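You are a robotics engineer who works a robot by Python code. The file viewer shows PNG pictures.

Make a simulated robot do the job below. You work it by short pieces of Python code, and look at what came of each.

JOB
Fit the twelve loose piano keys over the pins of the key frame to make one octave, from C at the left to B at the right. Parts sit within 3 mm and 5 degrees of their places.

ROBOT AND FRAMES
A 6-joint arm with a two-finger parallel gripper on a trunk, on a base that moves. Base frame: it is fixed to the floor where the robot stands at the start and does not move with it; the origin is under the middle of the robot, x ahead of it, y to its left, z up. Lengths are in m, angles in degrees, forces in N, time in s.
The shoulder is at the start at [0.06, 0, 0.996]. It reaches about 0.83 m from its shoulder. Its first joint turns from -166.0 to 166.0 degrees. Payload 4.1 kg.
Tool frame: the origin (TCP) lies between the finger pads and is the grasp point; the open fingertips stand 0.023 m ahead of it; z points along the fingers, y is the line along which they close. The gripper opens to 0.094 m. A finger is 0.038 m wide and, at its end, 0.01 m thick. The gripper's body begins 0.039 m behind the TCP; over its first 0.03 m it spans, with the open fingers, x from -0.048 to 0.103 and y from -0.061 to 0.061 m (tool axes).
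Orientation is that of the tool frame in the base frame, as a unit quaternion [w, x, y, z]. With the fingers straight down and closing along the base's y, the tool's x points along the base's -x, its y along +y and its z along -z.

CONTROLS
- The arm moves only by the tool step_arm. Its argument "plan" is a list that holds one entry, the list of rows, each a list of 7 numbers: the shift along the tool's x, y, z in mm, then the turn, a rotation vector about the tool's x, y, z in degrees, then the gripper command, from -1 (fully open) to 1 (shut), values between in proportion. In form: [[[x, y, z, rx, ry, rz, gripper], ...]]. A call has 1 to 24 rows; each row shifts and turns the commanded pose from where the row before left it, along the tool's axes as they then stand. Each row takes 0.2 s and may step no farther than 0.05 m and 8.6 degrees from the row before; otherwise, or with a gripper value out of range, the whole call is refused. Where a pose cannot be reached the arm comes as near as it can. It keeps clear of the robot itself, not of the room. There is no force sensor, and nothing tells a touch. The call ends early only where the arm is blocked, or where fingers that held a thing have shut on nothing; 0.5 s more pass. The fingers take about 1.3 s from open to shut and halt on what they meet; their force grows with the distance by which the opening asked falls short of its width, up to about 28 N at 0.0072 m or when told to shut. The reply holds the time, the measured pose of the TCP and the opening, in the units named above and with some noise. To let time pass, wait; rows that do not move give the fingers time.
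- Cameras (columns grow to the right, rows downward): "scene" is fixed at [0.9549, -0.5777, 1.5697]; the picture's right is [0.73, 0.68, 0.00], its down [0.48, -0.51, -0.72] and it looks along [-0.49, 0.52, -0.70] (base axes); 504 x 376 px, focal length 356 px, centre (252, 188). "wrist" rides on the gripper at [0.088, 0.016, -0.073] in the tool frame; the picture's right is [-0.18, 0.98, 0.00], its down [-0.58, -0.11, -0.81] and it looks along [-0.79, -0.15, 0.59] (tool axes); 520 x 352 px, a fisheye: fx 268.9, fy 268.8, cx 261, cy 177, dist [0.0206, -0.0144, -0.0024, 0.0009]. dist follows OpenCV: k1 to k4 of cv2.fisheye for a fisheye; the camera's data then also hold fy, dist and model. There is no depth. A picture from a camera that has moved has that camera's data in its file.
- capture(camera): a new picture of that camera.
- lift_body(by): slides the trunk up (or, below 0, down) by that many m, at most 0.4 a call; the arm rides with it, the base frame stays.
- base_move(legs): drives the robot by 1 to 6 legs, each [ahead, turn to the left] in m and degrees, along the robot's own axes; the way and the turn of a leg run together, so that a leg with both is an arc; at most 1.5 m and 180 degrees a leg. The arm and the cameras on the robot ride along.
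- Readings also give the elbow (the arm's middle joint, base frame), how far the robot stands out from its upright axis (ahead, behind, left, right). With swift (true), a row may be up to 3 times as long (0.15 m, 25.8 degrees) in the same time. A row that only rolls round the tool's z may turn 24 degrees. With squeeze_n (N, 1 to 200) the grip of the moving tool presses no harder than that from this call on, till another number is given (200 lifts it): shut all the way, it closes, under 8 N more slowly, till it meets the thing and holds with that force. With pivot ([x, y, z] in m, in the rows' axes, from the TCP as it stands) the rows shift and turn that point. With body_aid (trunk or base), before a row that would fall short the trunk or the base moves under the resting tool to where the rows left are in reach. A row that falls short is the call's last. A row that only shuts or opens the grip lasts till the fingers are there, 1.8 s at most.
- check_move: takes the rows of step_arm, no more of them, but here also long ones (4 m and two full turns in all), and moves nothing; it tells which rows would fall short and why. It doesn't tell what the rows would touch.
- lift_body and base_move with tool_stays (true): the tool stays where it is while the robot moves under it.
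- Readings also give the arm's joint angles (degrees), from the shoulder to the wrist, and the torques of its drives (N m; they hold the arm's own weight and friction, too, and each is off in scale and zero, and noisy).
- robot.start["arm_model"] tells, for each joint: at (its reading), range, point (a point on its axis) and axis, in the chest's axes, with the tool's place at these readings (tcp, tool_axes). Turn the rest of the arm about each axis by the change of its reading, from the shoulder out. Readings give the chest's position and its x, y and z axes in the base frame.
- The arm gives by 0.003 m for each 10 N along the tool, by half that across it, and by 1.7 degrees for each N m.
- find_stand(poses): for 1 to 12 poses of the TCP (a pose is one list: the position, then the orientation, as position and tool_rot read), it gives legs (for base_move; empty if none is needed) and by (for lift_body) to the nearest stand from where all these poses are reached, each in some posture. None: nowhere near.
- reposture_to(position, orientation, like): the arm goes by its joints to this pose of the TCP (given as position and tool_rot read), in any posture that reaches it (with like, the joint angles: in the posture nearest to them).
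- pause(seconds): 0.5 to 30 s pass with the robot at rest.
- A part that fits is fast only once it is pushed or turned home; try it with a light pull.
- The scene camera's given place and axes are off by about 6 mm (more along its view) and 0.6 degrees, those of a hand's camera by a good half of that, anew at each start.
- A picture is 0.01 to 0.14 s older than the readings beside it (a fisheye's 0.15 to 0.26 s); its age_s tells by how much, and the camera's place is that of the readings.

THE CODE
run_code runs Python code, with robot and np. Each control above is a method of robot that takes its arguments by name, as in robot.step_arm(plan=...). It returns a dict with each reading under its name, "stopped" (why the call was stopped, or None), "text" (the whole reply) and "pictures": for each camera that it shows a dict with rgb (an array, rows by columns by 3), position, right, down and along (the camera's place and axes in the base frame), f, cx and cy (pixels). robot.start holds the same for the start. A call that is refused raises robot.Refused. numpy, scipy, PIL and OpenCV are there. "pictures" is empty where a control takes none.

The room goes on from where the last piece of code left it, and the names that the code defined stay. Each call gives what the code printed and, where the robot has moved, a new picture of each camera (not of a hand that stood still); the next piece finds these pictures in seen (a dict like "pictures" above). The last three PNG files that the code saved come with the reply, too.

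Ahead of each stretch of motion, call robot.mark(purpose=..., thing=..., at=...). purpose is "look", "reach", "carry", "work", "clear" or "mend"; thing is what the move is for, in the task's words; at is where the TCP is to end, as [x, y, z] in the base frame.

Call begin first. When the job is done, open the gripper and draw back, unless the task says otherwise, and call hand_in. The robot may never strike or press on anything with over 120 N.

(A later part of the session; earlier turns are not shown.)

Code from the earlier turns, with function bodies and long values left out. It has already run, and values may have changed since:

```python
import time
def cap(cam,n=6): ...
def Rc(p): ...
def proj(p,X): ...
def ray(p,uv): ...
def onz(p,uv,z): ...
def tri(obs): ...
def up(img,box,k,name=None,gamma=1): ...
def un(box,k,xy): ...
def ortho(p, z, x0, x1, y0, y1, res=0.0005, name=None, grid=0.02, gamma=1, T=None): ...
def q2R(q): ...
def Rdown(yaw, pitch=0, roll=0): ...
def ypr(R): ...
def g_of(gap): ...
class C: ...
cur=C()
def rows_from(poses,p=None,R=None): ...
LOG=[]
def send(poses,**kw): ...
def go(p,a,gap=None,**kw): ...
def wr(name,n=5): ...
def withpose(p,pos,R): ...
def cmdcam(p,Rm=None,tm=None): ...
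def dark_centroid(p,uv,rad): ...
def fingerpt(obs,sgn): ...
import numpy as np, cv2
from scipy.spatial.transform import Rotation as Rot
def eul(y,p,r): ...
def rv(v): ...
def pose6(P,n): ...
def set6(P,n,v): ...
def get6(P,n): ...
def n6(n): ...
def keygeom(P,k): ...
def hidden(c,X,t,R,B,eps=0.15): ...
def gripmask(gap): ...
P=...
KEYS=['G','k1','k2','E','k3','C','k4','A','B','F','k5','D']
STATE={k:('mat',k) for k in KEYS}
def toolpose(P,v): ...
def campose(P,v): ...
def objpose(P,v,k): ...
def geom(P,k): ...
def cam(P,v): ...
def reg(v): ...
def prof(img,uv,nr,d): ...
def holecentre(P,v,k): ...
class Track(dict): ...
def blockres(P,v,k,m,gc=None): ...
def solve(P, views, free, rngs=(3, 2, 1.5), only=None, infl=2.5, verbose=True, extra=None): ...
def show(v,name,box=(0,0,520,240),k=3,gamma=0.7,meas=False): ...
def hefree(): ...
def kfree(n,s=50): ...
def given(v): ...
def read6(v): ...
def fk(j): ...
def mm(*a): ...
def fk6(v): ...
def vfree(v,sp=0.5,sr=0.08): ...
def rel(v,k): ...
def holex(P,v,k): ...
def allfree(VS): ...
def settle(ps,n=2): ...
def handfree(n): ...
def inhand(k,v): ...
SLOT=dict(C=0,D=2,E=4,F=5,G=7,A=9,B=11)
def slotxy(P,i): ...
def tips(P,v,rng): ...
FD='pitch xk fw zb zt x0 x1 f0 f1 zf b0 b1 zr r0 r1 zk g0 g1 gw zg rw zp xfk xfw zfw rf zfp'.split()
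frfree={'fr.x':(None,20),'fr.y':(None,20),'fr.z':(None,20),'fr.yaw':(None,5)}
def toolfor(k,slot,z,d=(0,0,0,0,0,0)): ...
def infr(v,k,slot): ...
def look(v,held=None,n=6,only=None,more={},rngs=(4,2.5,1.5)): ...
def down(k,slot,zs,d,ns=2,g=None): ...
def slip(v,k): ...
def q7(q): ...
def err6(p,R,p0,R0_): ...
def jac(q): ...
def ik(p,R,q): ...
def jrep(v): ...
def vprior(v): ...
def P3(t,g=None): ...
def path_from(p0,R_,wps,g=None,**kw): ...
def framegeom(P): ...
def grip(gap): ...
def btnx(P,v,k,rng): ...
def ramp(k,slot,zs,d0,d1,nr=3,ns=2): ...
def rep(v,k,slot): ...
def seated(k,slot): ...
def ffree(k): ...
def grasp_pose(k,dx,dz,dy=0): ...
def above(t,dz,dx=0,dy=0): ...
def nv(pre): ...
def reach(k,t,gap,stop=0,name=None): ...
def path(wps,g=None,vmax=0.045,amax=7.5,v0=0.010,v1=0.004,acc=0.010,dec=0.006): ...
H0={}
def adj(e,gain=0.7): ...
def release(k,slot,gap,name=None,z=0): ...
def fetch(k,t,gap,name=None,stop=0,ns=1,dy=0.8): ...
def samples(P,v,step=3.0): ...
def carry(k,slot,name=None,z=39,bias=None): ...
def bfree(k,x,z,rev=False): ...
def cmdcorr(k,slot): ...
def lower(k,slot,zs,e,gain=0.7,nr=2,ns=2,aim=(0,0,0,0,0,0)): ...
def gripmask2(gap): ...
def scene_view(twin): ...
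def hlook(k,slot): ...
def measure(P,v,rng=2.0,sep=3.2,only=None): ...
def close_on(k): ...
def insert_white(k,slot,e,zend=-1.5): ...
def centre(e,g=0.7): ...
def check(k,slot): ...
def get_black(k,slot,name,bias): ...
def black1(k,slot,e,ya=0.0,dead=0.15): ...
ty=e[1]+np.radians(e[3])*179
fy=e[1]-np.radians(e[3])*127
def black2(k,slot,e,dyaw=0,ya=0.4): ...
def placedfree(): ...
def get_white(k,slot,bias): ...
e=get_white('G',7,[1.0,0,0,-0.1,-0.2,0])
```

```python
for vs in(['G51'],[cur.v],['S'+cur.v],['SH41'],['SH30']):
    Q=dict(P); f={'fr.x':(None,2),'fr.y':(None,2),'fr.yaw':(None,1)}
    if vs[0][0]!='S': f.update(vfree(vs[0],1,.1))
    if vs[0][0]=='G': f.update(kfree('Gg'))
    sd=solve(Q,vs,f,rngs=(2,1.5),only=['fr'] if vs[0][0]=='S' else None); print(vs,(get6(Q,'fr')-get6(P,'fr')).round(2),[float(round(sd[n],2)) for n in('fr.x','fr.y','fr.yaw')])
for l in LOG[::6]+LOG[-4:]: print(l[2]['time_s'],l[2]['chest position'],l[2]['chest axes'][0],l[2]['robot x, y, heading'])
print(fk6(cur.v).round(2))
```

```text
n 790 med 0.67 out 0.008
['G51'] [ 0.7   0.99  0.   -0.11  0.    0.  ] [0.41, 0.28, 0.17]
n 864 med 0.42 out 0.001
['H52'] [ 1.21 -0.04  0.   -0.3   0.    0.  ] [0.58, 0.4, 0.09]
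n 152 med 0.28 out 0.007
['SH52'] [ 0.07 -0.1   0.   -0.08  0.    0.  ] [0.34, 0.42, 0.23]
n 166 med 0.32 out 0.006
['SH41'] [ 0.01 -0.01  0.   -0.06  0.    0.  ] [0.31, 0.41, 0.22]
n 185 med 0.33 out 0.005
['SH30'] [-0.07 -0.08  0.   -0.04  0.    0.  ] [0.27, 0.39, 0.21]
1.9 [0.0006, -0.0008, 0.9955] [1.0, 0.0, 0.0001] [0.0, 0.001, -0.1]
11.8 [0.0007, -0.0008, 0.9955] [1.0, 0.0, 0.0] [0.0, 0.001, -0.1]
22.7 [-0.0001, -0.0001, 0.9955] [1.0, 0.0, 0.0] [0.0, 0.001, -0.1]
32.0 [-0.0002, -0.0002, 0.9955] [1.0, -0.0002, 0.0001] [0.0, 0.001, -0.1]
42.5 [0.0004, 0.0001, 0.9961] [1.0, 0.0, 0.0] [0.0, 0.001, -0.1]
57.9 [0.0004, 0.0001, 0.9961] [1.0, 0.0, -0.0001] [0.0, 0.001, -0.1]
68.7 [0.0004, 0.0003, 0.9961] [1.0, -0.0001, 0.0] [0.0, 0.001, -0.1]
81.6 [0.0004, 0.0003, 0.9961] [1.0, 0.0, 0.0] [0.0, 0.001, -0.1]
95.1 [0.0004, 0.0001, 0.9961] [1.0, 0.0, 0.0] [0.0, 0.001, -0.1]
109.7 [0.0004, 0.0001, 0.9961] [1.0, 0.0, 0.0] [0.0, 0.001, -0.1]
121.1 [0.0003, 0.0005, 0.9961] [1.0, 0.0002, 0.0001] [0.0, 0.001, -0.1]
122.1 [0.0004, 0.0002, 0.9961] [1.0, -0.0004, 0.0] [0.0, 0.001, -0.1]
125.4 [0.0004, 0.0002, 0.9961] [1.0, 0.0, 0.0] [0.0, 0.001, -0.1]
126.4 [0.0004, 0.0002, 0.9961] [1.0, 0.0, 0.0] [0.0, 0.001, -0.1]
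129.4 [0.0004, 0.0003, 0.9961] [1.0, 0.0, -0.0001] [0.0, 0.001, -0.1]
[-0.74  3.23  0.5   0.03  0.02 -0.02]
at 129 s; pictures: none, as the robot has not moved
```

```python
Pbak=dict(P)
FV=['F1','F2','F3','F4','F7','F8','F9','F12','F16','H23','H29','H34','H41','K44','H46',cur.v]
f={**frfree,**{n:(None,1) for n in FD if n!='pitch'},**placedfree(),**{n:hefree()[n] for n in n6('he')[3:]},**kfree('Ct',2),**kfree('Ct2',2),'Ct.z':(None,1),'Ct2.z':(None,1)}
for n in['Ch0','Ch','Dh','Eh','Fh','Gh','k5h','k4h']: f.update(handfree(n))
for v in FV: f.update(vfree(v,.8,.08))
Q=dict(P); t=time.time(); sd=solve(Q,FV,f,rngs=(1.5,),only=['fr']); print(time.time()-t)
for v in FV: print(v,(get6(Q,v)-vprior(v)).round(2),(get6(P,v)-vprior(v)).round(2))
print(get6(Q,'fr').round(2),get6(Q,'he').round(2),{n:round(Q[n]-P[n],2) for n in FD})
def infrQ(Q,v,k,slot):
    tf,Rf=pose6(Q,'fr'); t,R=objpose(Q,v,k); x,y=slotxy(Q,slot)
    return np.r_[Rf.T@(t-tf)-[x,y,0],Rot.from_matrix(Rf.T@R).as_euler('ZYX',degrees=True)]
print(infrQ(Q,cur.v,'G',7).round(2))
SL={**SLOT,'k5':1,'k4':3}
for k in['C','k5','D','k4','E','F']: print(k,infr(cur.v,k,SL[k]).round(2))
```

```text
n 5892 med 0.36 out 0.001
8.400627136230469
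F1 [ 0.27  0.03 -0.58  0.05 -0.04  0.07] [-0.37  0.13 -0.63  0.04 -0.02  0.04]
F2 [ 0.55  0.51  0.45  0.06 -0.03  0.05] [ 0.15  0.57  0.46  0.05 -0.02  0.01]
F3 [-0.14  0.32  0.06 -0.05 -0.03  0.01] [-0.31  0.33  0.16 -0.05 -0.02  0.02]
F4 [ 0.11 -0.17 -0.35 -0.01  0.02 -0.05] [-0.06 -0.09 -0.22 -0.01  0.02 -0.04]
F7 [ 0.63 -0.28 -0.34  0.01 -0.02  0.02] [ 0.54  0.13 -0.32  0.01 -0.02  0.01]
F8 [-0.09 -0.61  0.01  0.02  0.02  0.04] [-0.17 -0.21  0.    0.02  0.02  0.02]
F9 [-0.39  0.19  0.6   0.    0.05  0.01] [-0.59  0.37  0.79  0.01  0.07  0.03]
F12 [ 0.42 -0.41  0.49 -0.    0.01  0.05] [ 0.22 -0.22  0.63  0.    0.01  0.06]
F16 [ 0.76  0.29 -0.35 -0.09 -0.12  0.03] [ 0.47  0.37 -0.29 -0.09 -0.17  0.04]
H23 [ 0.23 -0.12 -0.36 -0.05  0.   -0.03] [ 0.05 -0.02 -0.41 -0.06  0.01 -0.05]
H29 [ 0.05  0.09 -0.33 -0.03  0.02 -0.04] [-0.03  0.32 -0.39 -0.07  0.06 -0.11]
H34 [-0.61 -0.1  -0.3  -0.02  0.03 -0.04] [-0.93  0.11 -0.3   0.01  0.05 -0.09]
H41 [-0.12 -0.17  0.49 -0.01  0.   -0.04] [-0.44 -0.05  0.57 -0.02  0.03 -0.03]
K44 [-0.42 -0.07  0.01  0.03  0.01 -0.  ] [-0.71  0.13 -0.02  0.02  0.04 -0.05]
H46 [-1.01  0.33 -0.1   0.01  0.04 -0.02] [-1.16  0.55 -0.04 -0.02  0.1  -0.05]
H52 [-0.26  0.18  0.59  0.07  0.03 -0.02] [-0.87  0.32  0.59  0.33  0.07 -0.  ]
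[538.63 305.82 853.61 -16.38   0.     0.  ] [-0.99  0.75  0.15  0.02 -0.18 -0.23] {'pitch': 0.0, 'xk': -0.02, 'fw': -0.08, 'zb': 0.13, 'zt': -0.0, 'x0': 0.21, 'x1': 0.0, 'f0': 0.2, 'f1': 0.11, 'zf': 0.04, 'b0': 0.02, 'b1': -0.09, 'zr': 0.02, 'r0': -0.28, 'r1': -0.0, 'zk': 0.01, 'g0': -0.0, 'g1': -0.01, 'gw': -0.03, 'zg': -0.04, 'rw': -0.04, 'zp': -0.02, 'xfk': 0.07, 'xfw': 0.19, 'zfw': 0.07, 'rf': 0.01, 'zfp': -0.02}
[-0.03  1.51 38.03 -0.26  0.22 -0.15]
C [ 0.42  0.36  0.11 -0.12 -0.12  0.04]
k5 [ 0.36 -0.22  0.06 -0.23 -0.12 -0.18]
D [ 0.5  -0.21  0.12 -0.11 -0.11 -0.  ]
k4 [ 0.47 -0.    0.06 -0.01 -0.12 -0.16]
E [ 0.69  0.16  0.01 -0.08 -0.12 -0.07]
F [ 0.31 -0.33  0.07 -0.17 -0.12  0.03]
at 129 s; pictures: none, as the robot has not moved
```

```python
Q=dict(P); f2={k:v for k,v in f.items() if not k.startswith('he.')}; f2['wk']=(None,.5); f2['hk']=(None,.5)
for k in['C','k5','D','k4','E','F']: f2[k+'f.yaw']=(0,.3); f2[k+'f.x']=(P['xk'] if k[0]=='k' else 0,.5)
sd=solve(Q,FV,f2,rngs=(1.5,1.5),only=['fr','C','D','E','F','G','k5','k4'])
for v in FV[-7:]: print(v,(get6(Q,v)-vprior(v)).round(2))
print(get6(Q,'fr').round(2),Q['wk'],Q['hk']); print(infrQ(Q,cur.v,'G',7).round(2),get6(Q,'Gh').round(2))
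for k in['C','k5','D','k4','E','F']: print(k,infrQ(Q,cur.v,k,SL[k]).round(2))
```

```text
n 11258 med 0.38 out 0.002
H23 [ 0.39  0.27 -0.41 -0.11  0.04 -0.05]
H29 [ 0.1   0.46 -0.29 -0.04  0.02 -0.04]
H34 [-0.61  0.33 -0.43 -0.04  0.04 -0.12]
H41 [-0.34  0.18  0.51 -0.01 -0.03 -0.07]
K44 [-0.52  0.28 -0.12  0.05 -0.02 -0.03]
H46 [-0.91  0.61 -0.25 -0.01  0.06 -0.03]
H52 [-0.75  0.48  0.56  0.28 -0.05  0.02]
[538.58 306.   853.48 -16.53   0.     0.  ] 9.449344038862806 34.02031185267281
[-0.36  1.64 38.18  0.12  0.08 -0.24] [ 33.13   0.41 -35.45  -0.03   0.42  -0.26]
C [ 0.43  0.3   0.37  0.02 -0.05  0.17]
k5 [ 0.77 -0.33 -0.05 -0.16 -0.15 -0.52]
D [ 0.8  -0.28  0.04 -0.04 -0.12 -0.18]
k4 [ 0.65 -0.07  0.07  0.01 -0.13 -0.17]
E [ 0.9   0.08 -0.07 -0.11 -0.13 -0.09]
F [ 0.36 -0.33  0.14 -0.12 -0.11  0.09]
at 129 s; pictures: none, as the robot has not moved
```

```python
def tofit(e): 
    e=np.array(e); e[3]-=0.5*(P[cur.v+'.yaw']-vprior(cur.v)[3]); return e
e=tofit(e)
lower('G',7,[37.3,36.6,36],e,gain=0.75,nr=3,aim=(0,0,0,e[3],0,e[5])); e=tofit(hlook('G',7))
if abs(e[:2]).max()<1.1:
    lower('G',7,[35,33.5,31,28,26],e,gain=0.6,aim=(0,0,0,0,e[4],e[5])); e=tofit(hlook('G',7))
```

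```text
t 130.5 cmd [501.3 293.5 924.8] [-16.58  -0.34   0.03] err [0.2 1.5 2.3] [ 0.14  0.09 -0.11] gap 0.0118 tq [0.77, -15.89, 0.07, -7.01, -0.08, -0.09, -0.19]
H53 cam in cmd tool [ 88.16  17.71 -72.82] [-0.057  0.247 -0.134] sd 5.551115123125783e-17
n 854 med 0.41 out 0.006
 fit [-0.75  2.22  0.92  0.13  0.18  0.04] prior [0.2  1.03 0.55 0.08 0.13 0.01] 
 in-hand change [-0.08  0.01 -0.09  0.    0.12 -0.09] sd [0.2  0.08 0.14 0.05 0.15 0.12]
 >> G [-0.26  0.67 36.95  0.03  0.12 -0.1 ] front y 0.6 front z 37.22
    tail y 0.78 corr [ 1.21 -1.31  0.   -0.1  -0.07 -0.09]
t 132.0 cmd [501.3 293.1 914.7] [-16.58  -0.34   0.03] err [-1.5  2.1  1.1] [ 0.14  0.09 -0.11] gap 0.0118 tq [1.83, -15.38, 0.27, -7.14, -0.39, -0.21, -0.15]
H54 cam in cmd tool [ 88.66  17.16 -73.16] [ 0.006  0.275 -0.246] sd 0.0
n 897 med 0.41 out 0.007
 fit [-0.55  1.62  0.48  0.22  0.2   0.1 ] prior [-0.47  1.15  0.34  0.14  0.15 -0.02] 
 in-hand change [-0.04  0.01 -0.14  0.    0.15 -0.07] sd [0.2  0.08 0.15 0.05 0.16 0.12]
 >> G [ 0.27 -0.17 26.31  0.12  0.18 -0.03] front y -0.45 front z 26.72
    tail y 0.23 corr [ 1.4  -1.72  0.   -0.1  -0.04 -0.07]
at 132 s; pictures: scene, wrist
```

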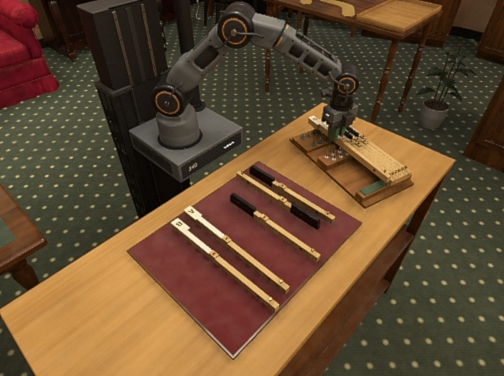

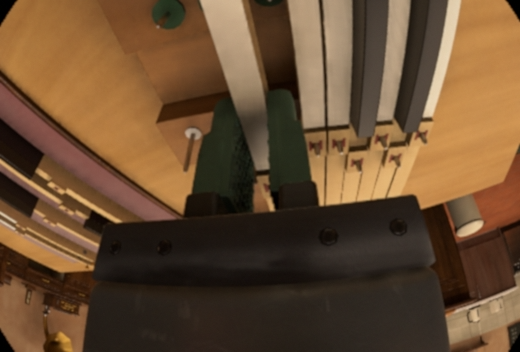

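```python
lower('G',7,[24,21,17,13,9.5,6,2.5,0,-1.5],e,gain=1.0,aim=(-0.05,0.25,0,e[3],0,e[5])); e=tofit(hlook('G',7))
```

```text
t 134.3 cmd [501.  293.6 887.1] [-16.58  -0.51   0.03] err [-0.6  2.4  1. ] [ 0.14 -0.49  0.23] gap 0.0118 tq [0.17, -14.87, 0.25, -5.43, -0.08, 0.17, -0.09]
H55 cam in cmd tool [ 91.49  17.58 -73.51] [-0.303 -0.476 -0.19 ] sd 1.1102230246251565e-16
n 1058 med 0.43 out 0.006
 fit [-0.97  1.48  1.52  0.15 -0.5   0.08] prior [-0.77  1.96  0.77  0.11 -0.59  0.1 ] 
 in-hand change [ 0.13 -0.   -0.14  0.06 -0.1  -0.01] sd [0.2  0.08 0.14 0.05 0.15 0.13]
 >> G [ 0.18  0.06  0.28  0.1  -0.92  0.22] front y -0.17 front z -1.89
    tail y 0.42 corr [ 1.25 -1.31  0.   -0.05 -0.47 -0.01]
at 134 s; pictures: scene, wrist
```

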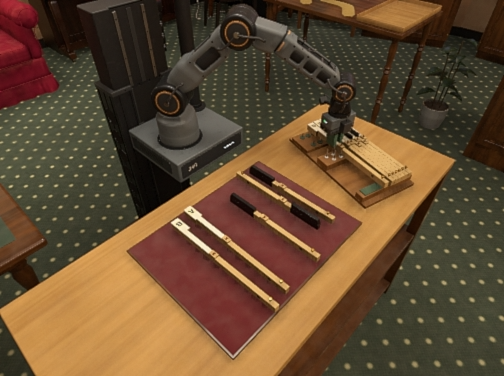

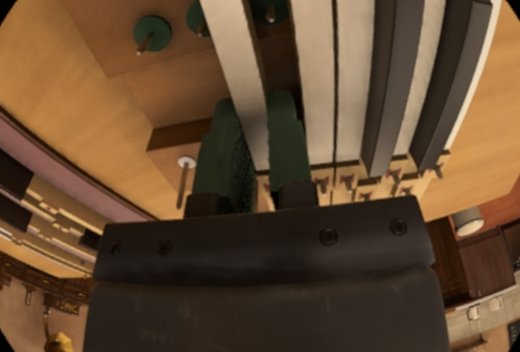

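```python
def get_white(k,slot,bias,dy=-0.8):
    P['wk']=9.4
    fetch(k,grasp_pose(k,-32,34.5),17.5,dy=dy); close_on(k)
    assert 0.0105<cur.r['finger_gap']<0.013 and abs(P[k+'h.x']-32)<2.5
    return tofit(carry(k,slot,z=37.5,bias=bias))
release('G',7,17.5)
e=get_white('A',9,[0.9,-0.8,0,-0.1,-0.2,0]); show(cur.v,'b.png',meas=True); print(infr(cur.v,'G',7).round(2))
```

```text
t 135.2 cmd [501.  293.6 888.6] [-16.58  -0.51   0.03] err [-0.5  2.5 -0.6] [ 0.03 -0.05  0.06] gap 0.0175 tq [-0.04, -16.38, 0.28, -6.49, -0.12, -0.04, -0.14]
rows 19
t 139.3 cmd [ 490.1 -215.3  860.1] [-0.06  0.    0.2 ] err [ 0.4  2.6 -0.4] [ 0.18 -0.    0.14] gap 0.0175 tq [-0.48, -14.73, 0.04, -5.24, -0.09, -0.11, -0.12]
t 140.3 cmd [ 490.1 -215.3  860.1] [-0.06  0.    0.2 ] err [ 0.3  2.6 -0.6] [ 0.18 -0.    0.14] gap 0.0114 tq [0.14, -14.51, 0.3, -5.68, -0.14, 0.06, -0.11]
G56 cam in cmd tool [ 87.45  16.93 -71.86] [-0.095  0.076 -0.276] sd 0.0
n 514 med 0.55 out 0.01
 fit [ 0.07  1.52 -0.33  0.22 -0.06  0.08] prior [ 0.38  1.26 -0.46  0.17 -0.01  0.12] sd [0.08 0.07 0.05 0.03 0.04 0.04]
 in hand [ 31.83   0.18 -34.2   -0.14   0.06  -0.28] moved [-0.07  0.89  0.    0.07  0.    0.  ]
rows 18
t 144.4 cmd [494.6 267.4 925.1] [-16.47  -0.26   0.28] err [0.2 2.  1.9] [ 0.14 -0.16  0.01] gap 0.0114 tq [0.01, -14.85, 0.52, -6.65, -0.08, -0.21, -0.07]
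H57 cam in cmd tool [ 87.72  18.19 -72.23] [-0.009 -0.122 -0.274] sd 5.551115123125783e-17
n 917 med 0.38 out 0.004
 fit [-0.52  1.2   0.88  0.27 -0.15 -0.08] prior [ 0.55  1.42  0.45  0.15 -0.18 -0.05] 
 in-hand change [-0.27  0.06  0.07  0.02  0.2  -0.06] sd [0.2  0.08 0.14 0.05 0.15 0.12]
 >> A [-0.12  0.39 38.54  0.2   0.04 -0.1 ] front y -0.07 front z 38.63
    tail y 1.08 corr [ 0.63 -0.74  0.   -0.08  0.2  -0.06]
[ 0.23 -0.19  0.05  0.1  -0.12  0.05]
at 144 s; pictures: scene, wrist, a.png, b.png
```

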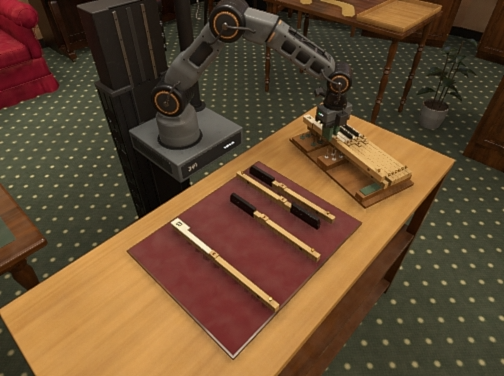

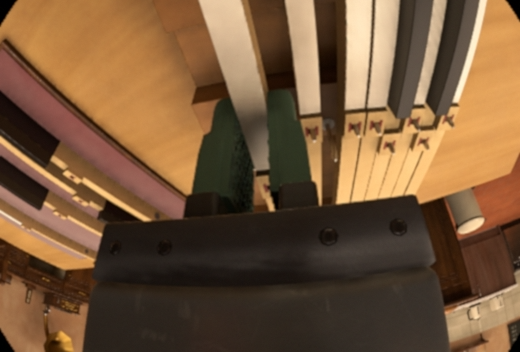

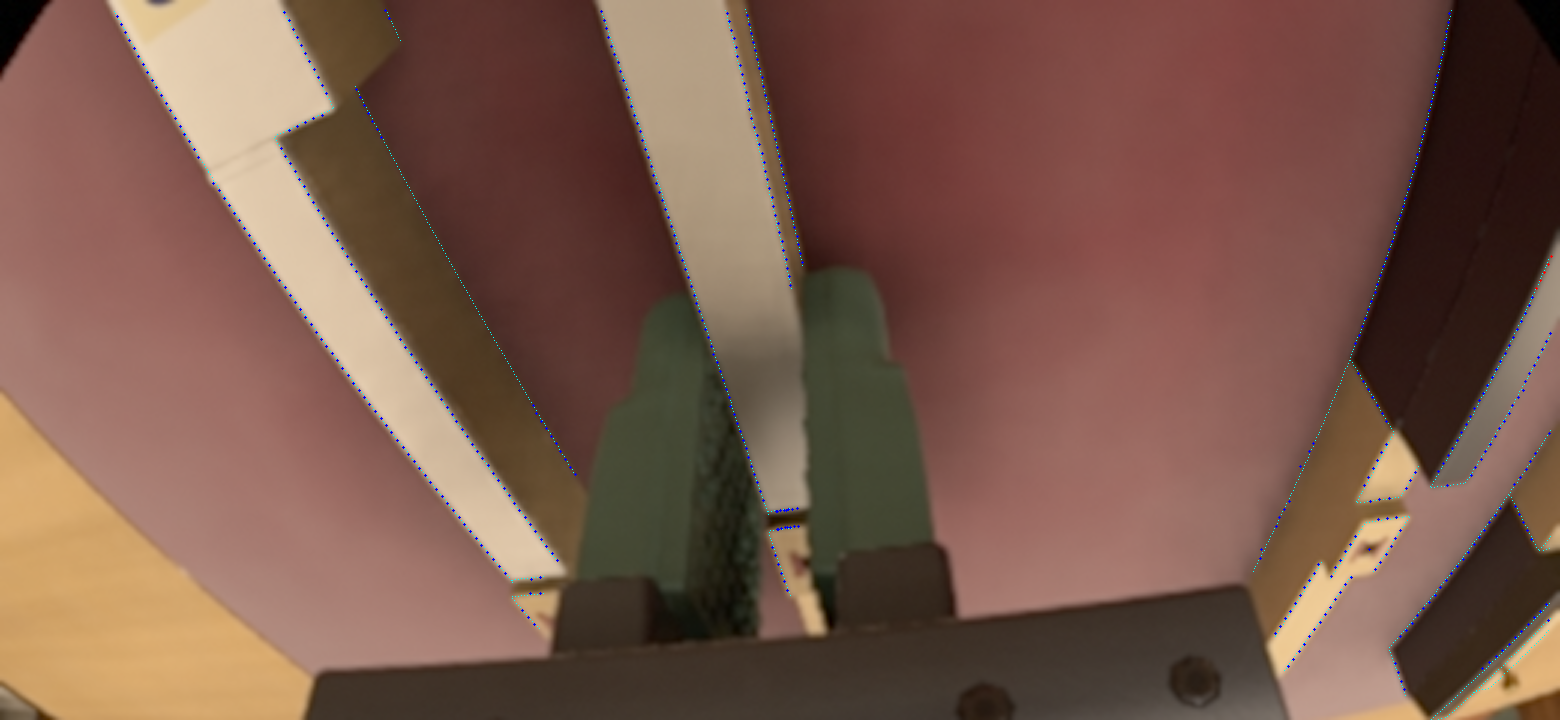

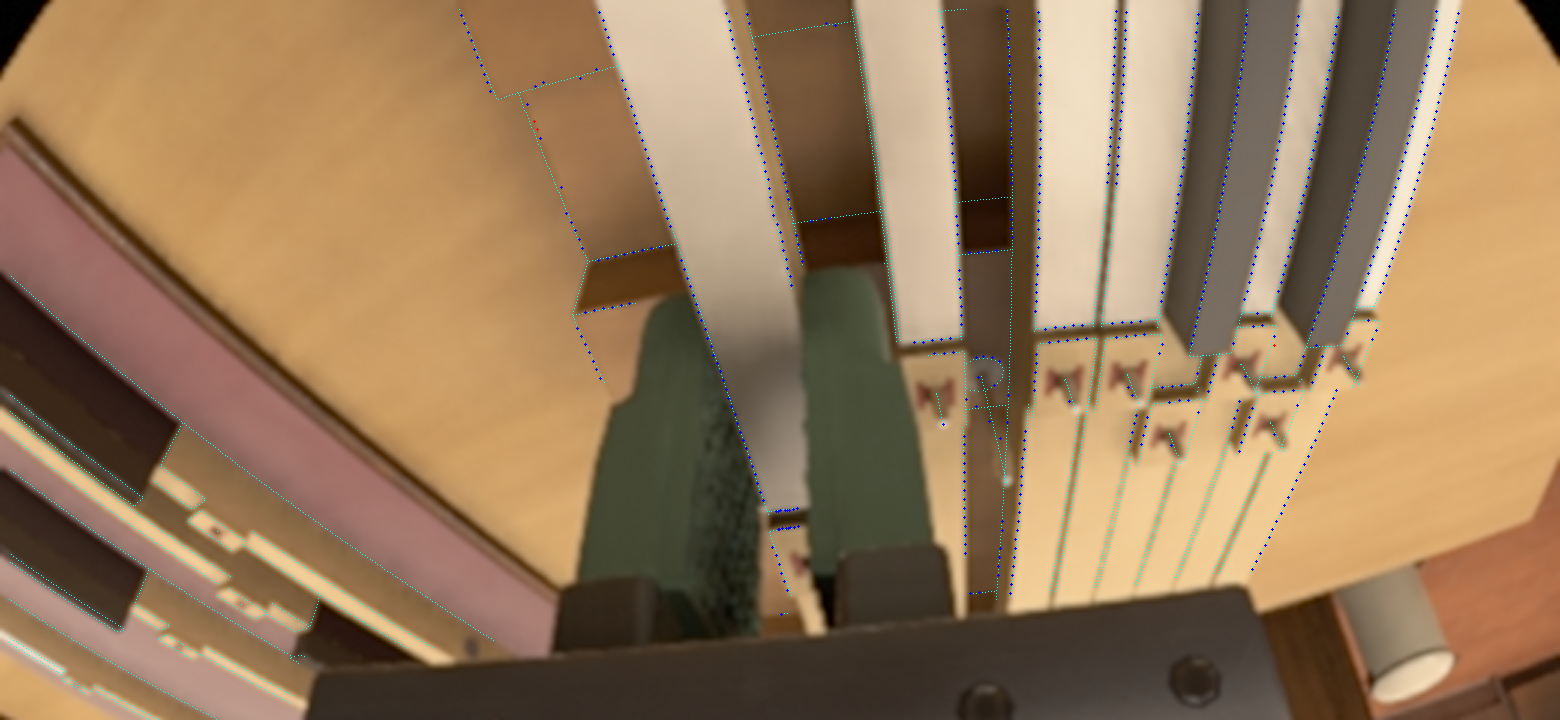

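```python
def insert_white(k,slot,e,zend=-1.5):
    aim=lambda e:(0,0.15,0,e[3] if abs(e[3])<0.17 else 0,e[4] if abs(e[4])<.3 else 0,e[5])
    lower(k,slot,[36.5,35.5,34,31.5,28,25.5],e,gain=0.6,aim=aim(e),ns=1); e=tofit(hlook(k,slot))
    fy=e[1]-np.radians(e[3])*150
    if e[2]<27.5 and abs(fy)<0.8:
        lower(k,slot,[23.5,20.5,17,13,9.5,6,2.5,0,zend],e,gain=0.4,aim=aim(e),ns=1); e=tofit(hlook(k,slot))
    else: print('HALTED')
    return e
e=insert_white('A',9,e)
```

```text
t 146.0 cmd [494.6 267.3 913. ] [-16.47  -0.26   0.28] err [-0.7  3.1 -0.3] [ 0.14 -0.18 -0.1 ] gap 0.0114 tq [0.2, -15.31, 0.35, -6.54, -0.12, -0.2, -0.11]
H58 cam in cmd tool [ 88.94  16.95 -72.52] [ 0.029 -0.101 -0.249] sd 0.0
n 970 med 0.41 out 0.004
 fit [-1.07  1.4   1.85  0.3  -0.12 -0.01] prior [-0.22  1.44 -0.07  0.14 -0.16 -0.12] 
 in-hand change [-0.19  0.04 -0.08 -0.    0.37 -0.06] sd [0.2  0.08 0.14 0.05 0.15 0.12]
 >> A [-0.57  0.32 27.26  0.2   0.26 -0.04] front y -0.15 front z 27.86
    tail y 1.0 corr [ 0.78 -0.91  0.   -0.1   0.37 -0.06]
t 148.2 cmd [494.8 267.2 886.2] [-16.47  -0.26   0.28] err [0.2 2.9 1.9] [ 0.14 -0.18 -0.1 ] gap 0.0114 tq [-0.2, -14.96, 0.2, -5.94, -0.13, -0.24, -0.06]
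H59 cam in cmd tool [ 88.26  17.81 -72.85] [ 0.047 -0.171 -0.326] sd 0.0
n 1034 med 0.44 out 0.006
 fit [-0.41  1.54  1.4   0.25 -0.2  -0.1 ] prior [ 0.36  1.74  0.68  0.17 -0.19 -0.14] 
 in-hand change [-0.05  0.03  0.02  0.07 -0.04  0.  ] sd [0.2  0.08 0.14 0.05 0.15 0.13]
 >> A [ 0.45  0.49  0.13  0.23 -0.25 -0.03] front y -0.04 front z -0.47
    tail y 1.29 corr [ 1.15 -0.98  0.   -0.03 -0.04  0.  ]
at 148 s; pictures: scene, wrist
```

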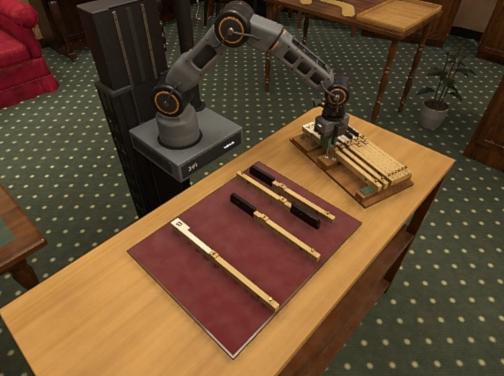

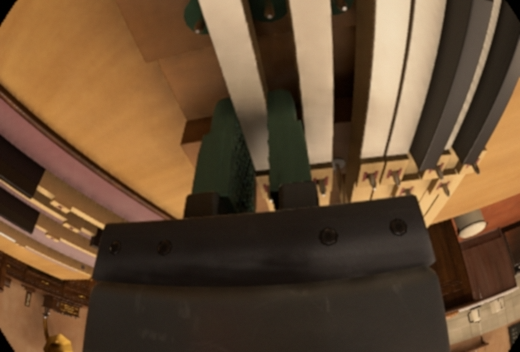

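```python
centre(e,0.65); release('A',9,17.5)
e=get_white('B',11,[0.9,-1.0,0,-0.2,-0.2,0]); show(cur.v,'b.png',meas=True); print(infr(cur.v,'A',9).round(2))
```

```text
t 149.1 cmd [494.7 266.9 887.6] [-16.59  -0.26   0.28] err [-2.1  3.2  1.8] [-0.21 -0.18 -0.1 ] gap 0.0179 tq [0.11, -15.13, 0.4, -6.55, -0.05, -0.1, -0.09]
rows 20
t 153.4 cmd [ 501.7 -269.5  860.1] [0.95 0.   0.2 ] err [0.5 1.9 0. ] [-0.03  0.34  0.03] gap 0.0179 tq [0.48, -16.22, 0.39, -5.66, -0.13, -0.18, -0.16]
t 154.4 cmd [ 501.7 -269.5  860.1] [0.95 0.   0.2 ] err [ 0.5  1.9 -0.1] [-0.03  0.34  0.03] gap 0.0118 tq [-0.12, -15.77, 0.25, -6.41, -0.14, 0.07, -0.13]
G60 cam in cmd tool [ 87.83  18.12 -70.76] [-0.031  0.228  0.016] sd 5.551115123125783e-17
n 254 med 0.41 out 0.0
 fit [ 0.56  1.62 -1.22 -0.1   0.3   0.03] prior [ 0.21  1.33 -0.77 -0.08  0.24  0.03] sd [0.49 0.54 0.24 0.1  0.08 0.09]
 in hand [ 31.44   0.39 -33.12   0.03  -0.3   -0.23] moved [-0.17  0.98  0.   -0.07  0.    0.  ]
rows 19
t 158.7 cmd [487.3 240.8 924.2] [-16.74   0.1    0.23] err [0.8 1.4 1.1] [-0.05 -0.09 -0.12] gap 0.0117 tq [-0.09, -13.76, 0.26, -6.83, -0.1, -0.11, -0.09]
H61 cam in cmd tool [ 88.87  18.97 -73.17] [-0.07  -0.045 -0.057] sd 1.1102230246251565e-16
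n 916 med 0.33 out 0.003
 fit [-0.14  1.55  1.08  0.08 -0.08 -0.08] prior [ 0.35  1.67  0.49 -0.06 -0.1  -0.06] 
 in-hand change [-0.09  0.05 -0.09 -0.05  0.23 -0.08] sd [0.2  0.08 0.15 0.05 0.15 0.12]
 >> B [ 0.29  0.5  38.55 -0.16  0.13 -0.14] front y 0.88 front z 38.86
    tail y -0.06 corr [ 0.81 -0.95  0.   -0.25  0.23 -0.09]
[-0.02  0.15  0.01  0.   -0.12 -0.03]
at 159 s; pictures: scene, wrist, a.png, b.png
```

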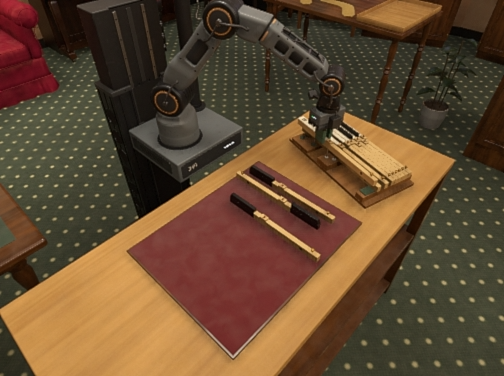

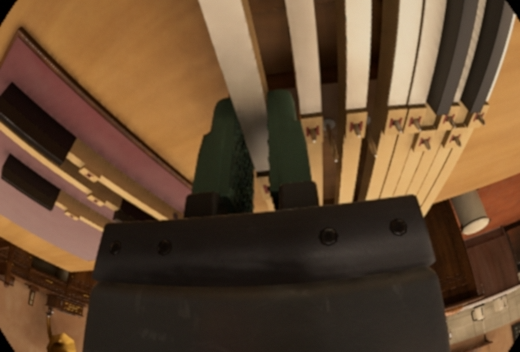

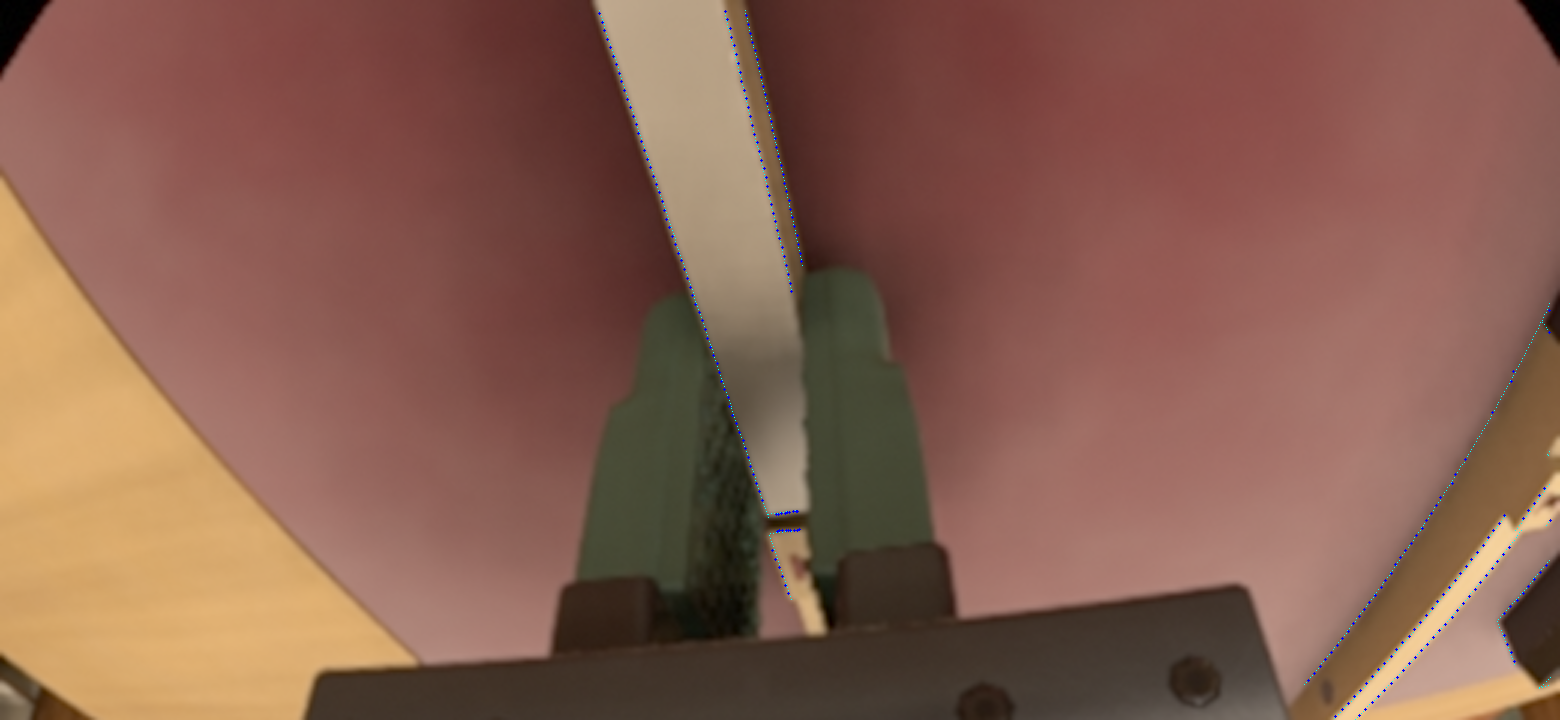

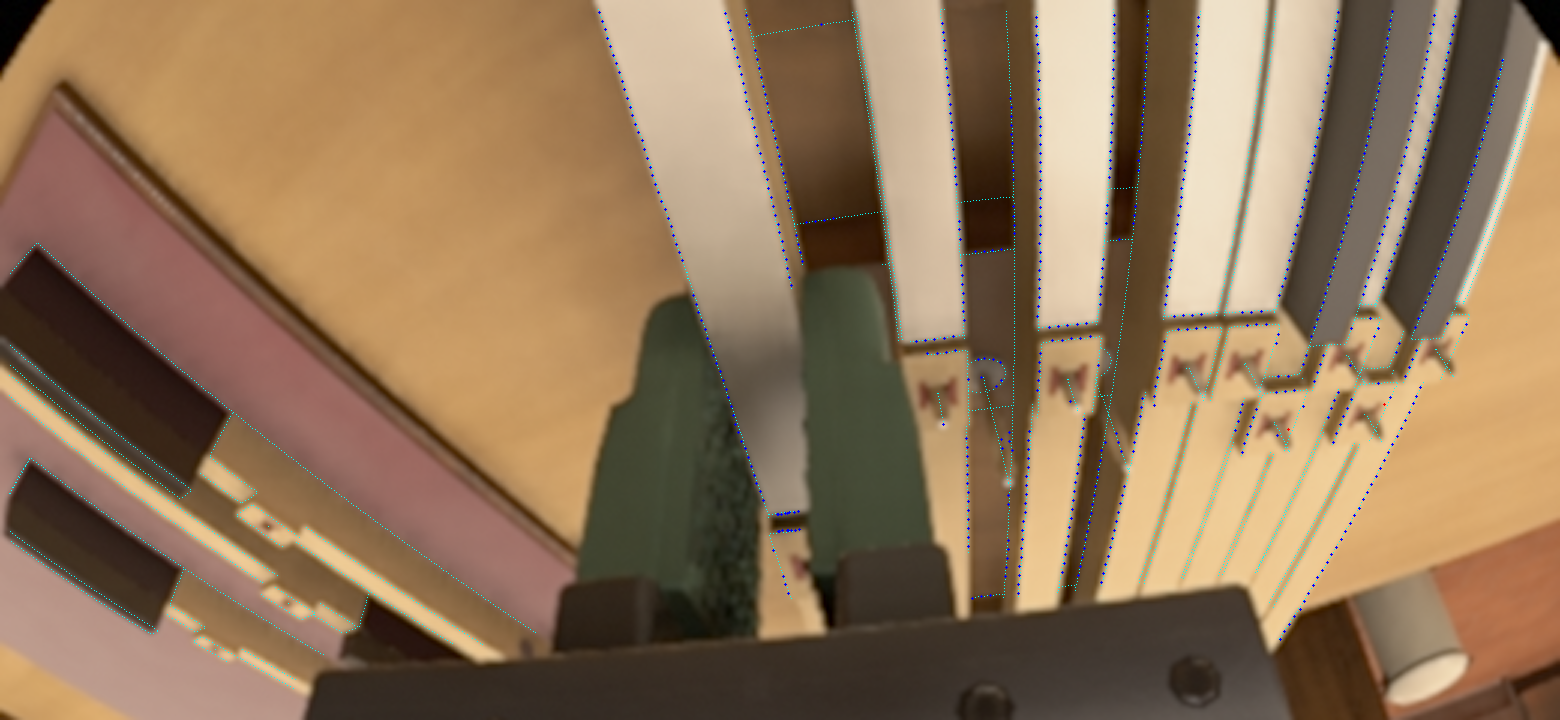

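```python
e=insert_white('B',11,e)
```

```text
t 160.4 cmd [487.  240.5 912.3] [-16.61   0.1    0.23] err [-0.3  2.9  0.9] [-0.19 -0.1  -0.23] gap 0.0117 tq [0.08, -14.05, 0.2, -6.23, -0.09, -0.17, -0.14]
H62 cam in cmd tool [ 87.55  18.24 -72.69] [-0.024 -0.147 -0.049] sd 5.551115123125783e-17
n 945 med 0.35 out 0.003
 fit [-0.51  1.7   0.03 -0.02 -0.07 -0.16] prior [ 0.42  1.66  0.33 -0.13 -0.14 -0.15] 
 in-hand change [-0.09  0.05 -0.1  -0.04  0.22 -0.08] sd [0.2  0.08 0.14 0.05 0.16 0.12]
 >> B [-0.28  0.23 25.58 -0.12  0.11 -0.21] front y 0.51 front z 25.83
    tail y -0.18 corr [ 0.63 -1.16  0.   -0.1   0.22 -0.08]
t 162.5 cmd [487.1 240.4 885.3] [-16.54   0.1    0.23] err [-0.3  2.9  3.7] [-0.02 -0.31 -0.09] gap 0.0117 tq [0.01, -12.88, 0.6, -5.05, -0.07, -0.31, -0.05]
H63 cam in cmd tool [ 89.23  18.15 -73.17] [ 0.064 -0.373 -0.008] sd 0.0
n 991 med 0.35 out 0.005
 fit [-0.74  2.05  1.82  0.   -0.22 -0.11] prior [-0.05  1.74  1.78 -0.06 -0.35 -0.18] 
 in-hand change [ 0.21 -0.01 -0.19 -0.01  0.02 -0.01] sd [0.2  0.08 0.14 0.05 0.15 0.13]
 >> B [-0.11  0.48  0.36  0.   -0.22 -0.05] front y 0.47 front z -0.16
    tail y 0.48 corr [ 1.04 -1.25  0.   -0.    0.02 -0.01]
at 163 s; pictures: scene, wrist
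```

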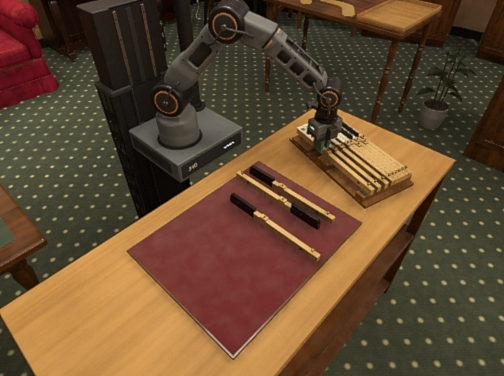

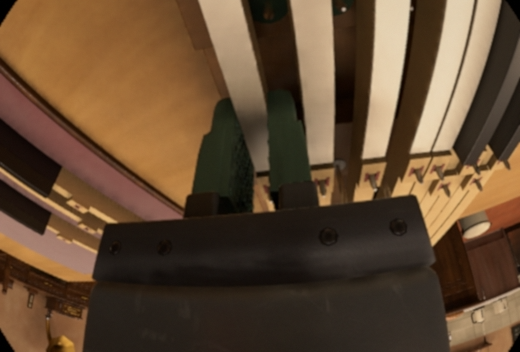

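```python
def get_black(k,slot,name,bias):
    P['wk']=9.4
    fetch(k,grasp_pose(k,-61,47.8),17.5,name,dy=-1.5); close_on(k)
    h=get6(P,k+'h')
    assert 0.009<cur.r['finger_gap']<0.012 and abs(h[0]-61)<2.5 and 46<-h[2]<49.5, h
    P['wk']=9.8; H0[k]=np.array([h[0]-0.2,0.27,h[2]-0.1,-0.03,0.55,-0.5]); set6(P,k+'h',H0[k])
    e=carry(k,slot,name,z=38,bias=bias); show(cur.v,'b.png',(120,0,380,210),5,gamma=.6,meas=True)
    for q in KEYS:
        if STATE[q][0]=='frame' and q in SLOT and abs(SLOT[q]-slot)==1:
            g=infr(cur.v,q,SLOT[q]); print('   neighbour',q,g.round(2),'tail',round(g[1]+np.radians(g[3])*200,2))
    return e
centre(e,0.9); release('B',11,17.5)
e=get_black('k3',6,'black key for F sharp',[1.2,-0.9,0,-0.15,-0.8,0]); print(infr(cur.v,'B',11).round(2))
```

```text
t 163.5 cmd [487.  240.  886.9] [-16.51   0.1    0.23] err [-1.   1.7  1.2] [-0.17  0.19  0.19] gap 0.0176 tq [0.19, -14.24, 0.29, -6.0, -0.08, -0.11, -0.11]
rows 15
t 167.0 cmd [482.  -95.2 873.4] [-0.18  0.    0.2 ] err [-0.6  1.3  2.1] [-0.16  0.12  0.26] gap 0.0176 tq [0.19, -12.53, 0.46, -5.42, -0.09, -0.12, -0.2]
t 168.0 cmd [482.  -95.2 873.4] [-0.18  0.    0.2 ] err [-0.7  1.4  1.8] [0.18 0.11 0.26] gap 0.01 tq [0.28, -12.65, 0.17, -5.49, -0.04, -0.23, -0.17]
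G64 cam in cmd tool [ 87.48  16.93 -72.46] [-0.27   0.094 -0.337] sd 0.0
n 437 med 0.57 out 0.032
 fit [ 0.18  1.86 -0.56  0.17  0.06  0.3 ] prior [0.09 0.88 0.36 0.2  0.06 0.26] sd [0.24 0.11 0.27 0.06 0.07 0.08]
 in hand [ 60.61   0.73 -47.19   0.3   -0.05  -0.5 ] moved [-0.26  1.39  0.    0.47  0.    0.  ]
rows 16
t 171.7 cmd [498.3 309.  937.4] [-16.64  -1.35   0.5 ] err [-1.4  0.6  1.6] [0.31 0.04 0.04] gap 0.01 tq [0.34, -16.1, 0.4, -6.75, -0.13, -0.12, -0.17]
H65 cam in cmd tool [ 89.45  16.44 -72.81] [-0.229 -0.09  -0.382] sd 2.220446049250313e-16
n 979 med 0.46 out 0.019
 fit [-2.    1.69  1.52  0.22  0.08  0.19] prior [-0.56  0.55  0.51  0.29 -0.11  0.1 ] 
 in-hand change [-0.11  0.05 -0.17 -0.01  0.12 -0.06] sd [0.18 0.04 0.22 0.02 0.15 0.06]
 >> k3 [-1.41  0.56 39.22  0.05 -0.55  0.09] front y 0.46 front z 38.21
    tail y 0.74 corr [ 1.09 -0.85  0.   -0.16 -0.68 -0.06]
   neighbour G [ 0.2   0.31  0.03  0.24 -0.12  0.02] tail 1.15
   neighbour F [ 0.21 -0.37  0.04 -0.21 -0.12  0.02] tail -1.11
[ 0.13 -0.3   0.09 -0.   -0.12  0.09]
at 172 s; pictures: scene, wrist, a.png, b.png
```

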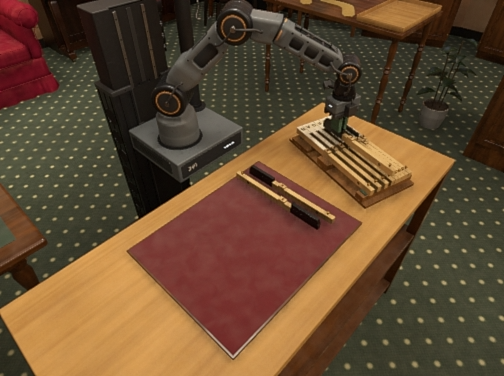

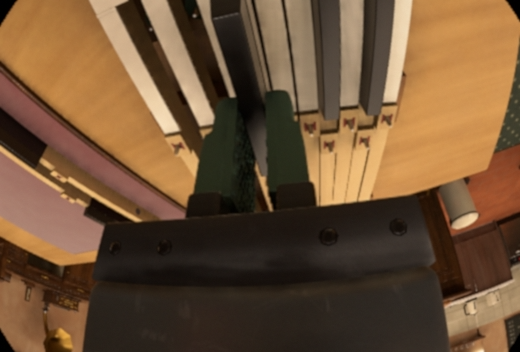

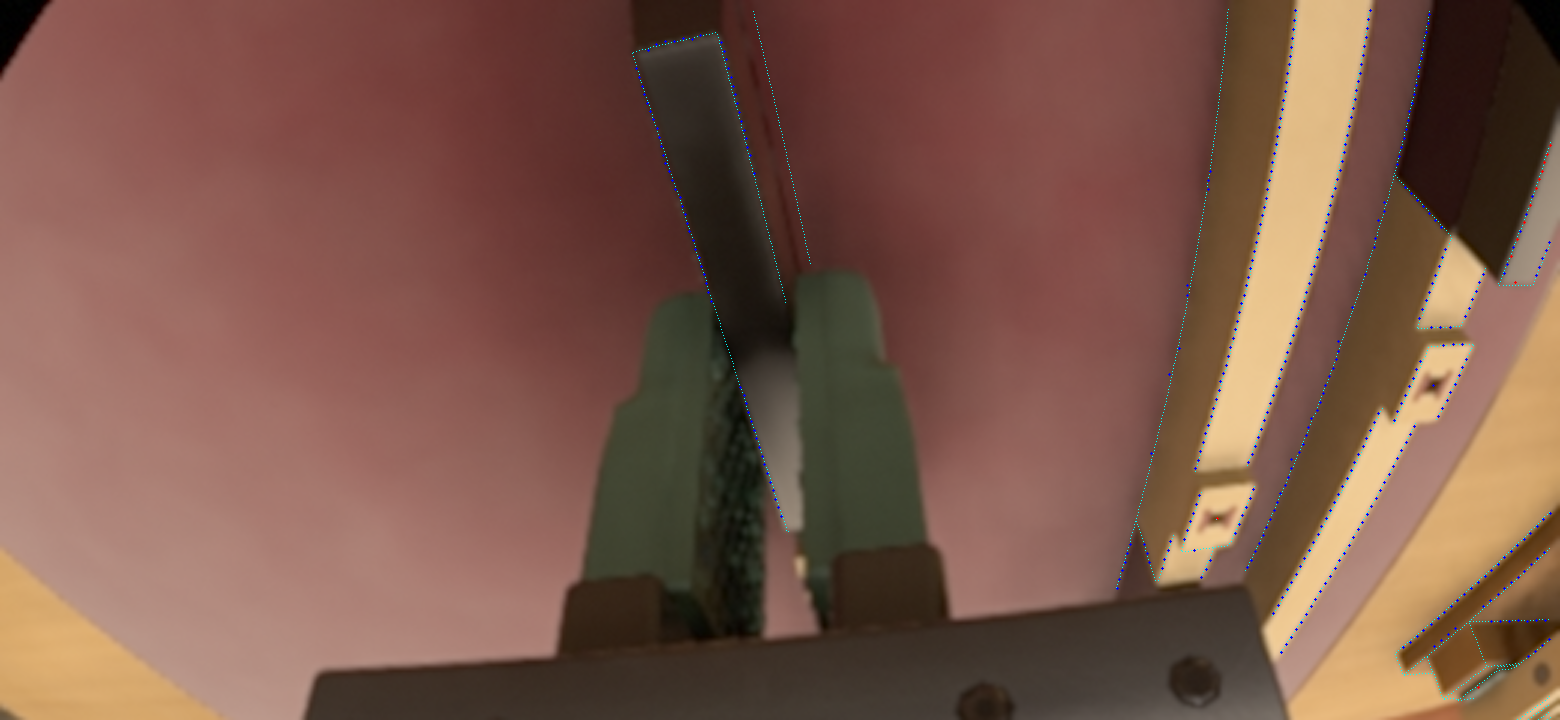

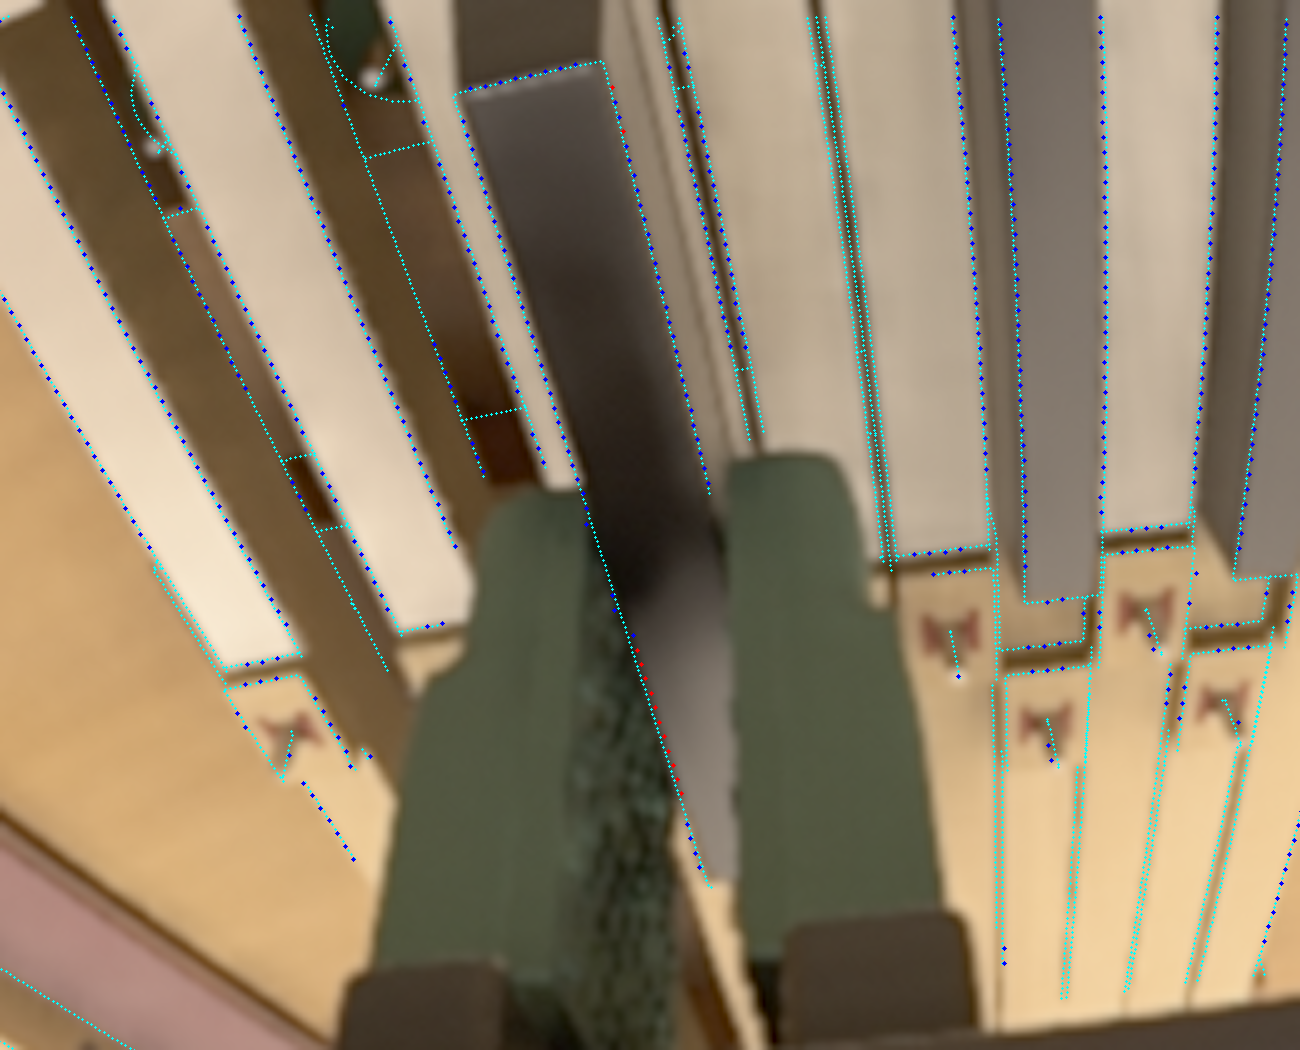

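```python
lower('k3',6,[37,36,35,33,30,27.5],e,gain=0.8,aim=(0.0,0.4,0,e[3],-1.5,e[5])); e=hlook('k3',6)
for q in'FG': g=infr(cur.v,q,SLOT[q]); print(q,g.round(2),'tail',round(g[1]+np.radians(g[3])*200,2))
```

```text
t 173.4 cmd [498.8 308.7 926.2] [-16.64  -2.11   0.5 ] err [-1.3  2.9  1.8] [0.06 0.02 0.27] gap 0.01 tq [1.46, -15.62, 0.28, -7.02, -0.44, -0.4, -0.16]
H66 cam in cmd tool [ 90.18  17.37 -74.  ] [-0.23   0.145 -0.087] sd 0.0
n 976 med 0.44 out 0.017
 fit [-2.82  2.03  2.19 -0.02  0.15  0.34] prior [-0.9   1.86  0.85  0.02 -0.04  0.25] 
 in-hand change [-0.07  0.06 -0.06 -0.02  0.07 -0.06] sd [0.18 0.04 0.22 0.02 0.15 0.06]
 >> k3 [-1.22  0.37 29.54 -0.2  -1.25  0.23] front y 0.73 front z 27.25
    tail y -0.24 corr [ 2.26 -0.97  0.   -0.17 -1.49 -0.05]
F [ 0.21 -0.37  0.05 -0.21 -0.12  0.  ] tail -1.11
G [ 0.2   0.2   0.06  0.27 -0.12  0.03] tail 1.13
at 173 s; pictures: scene, wrist
```

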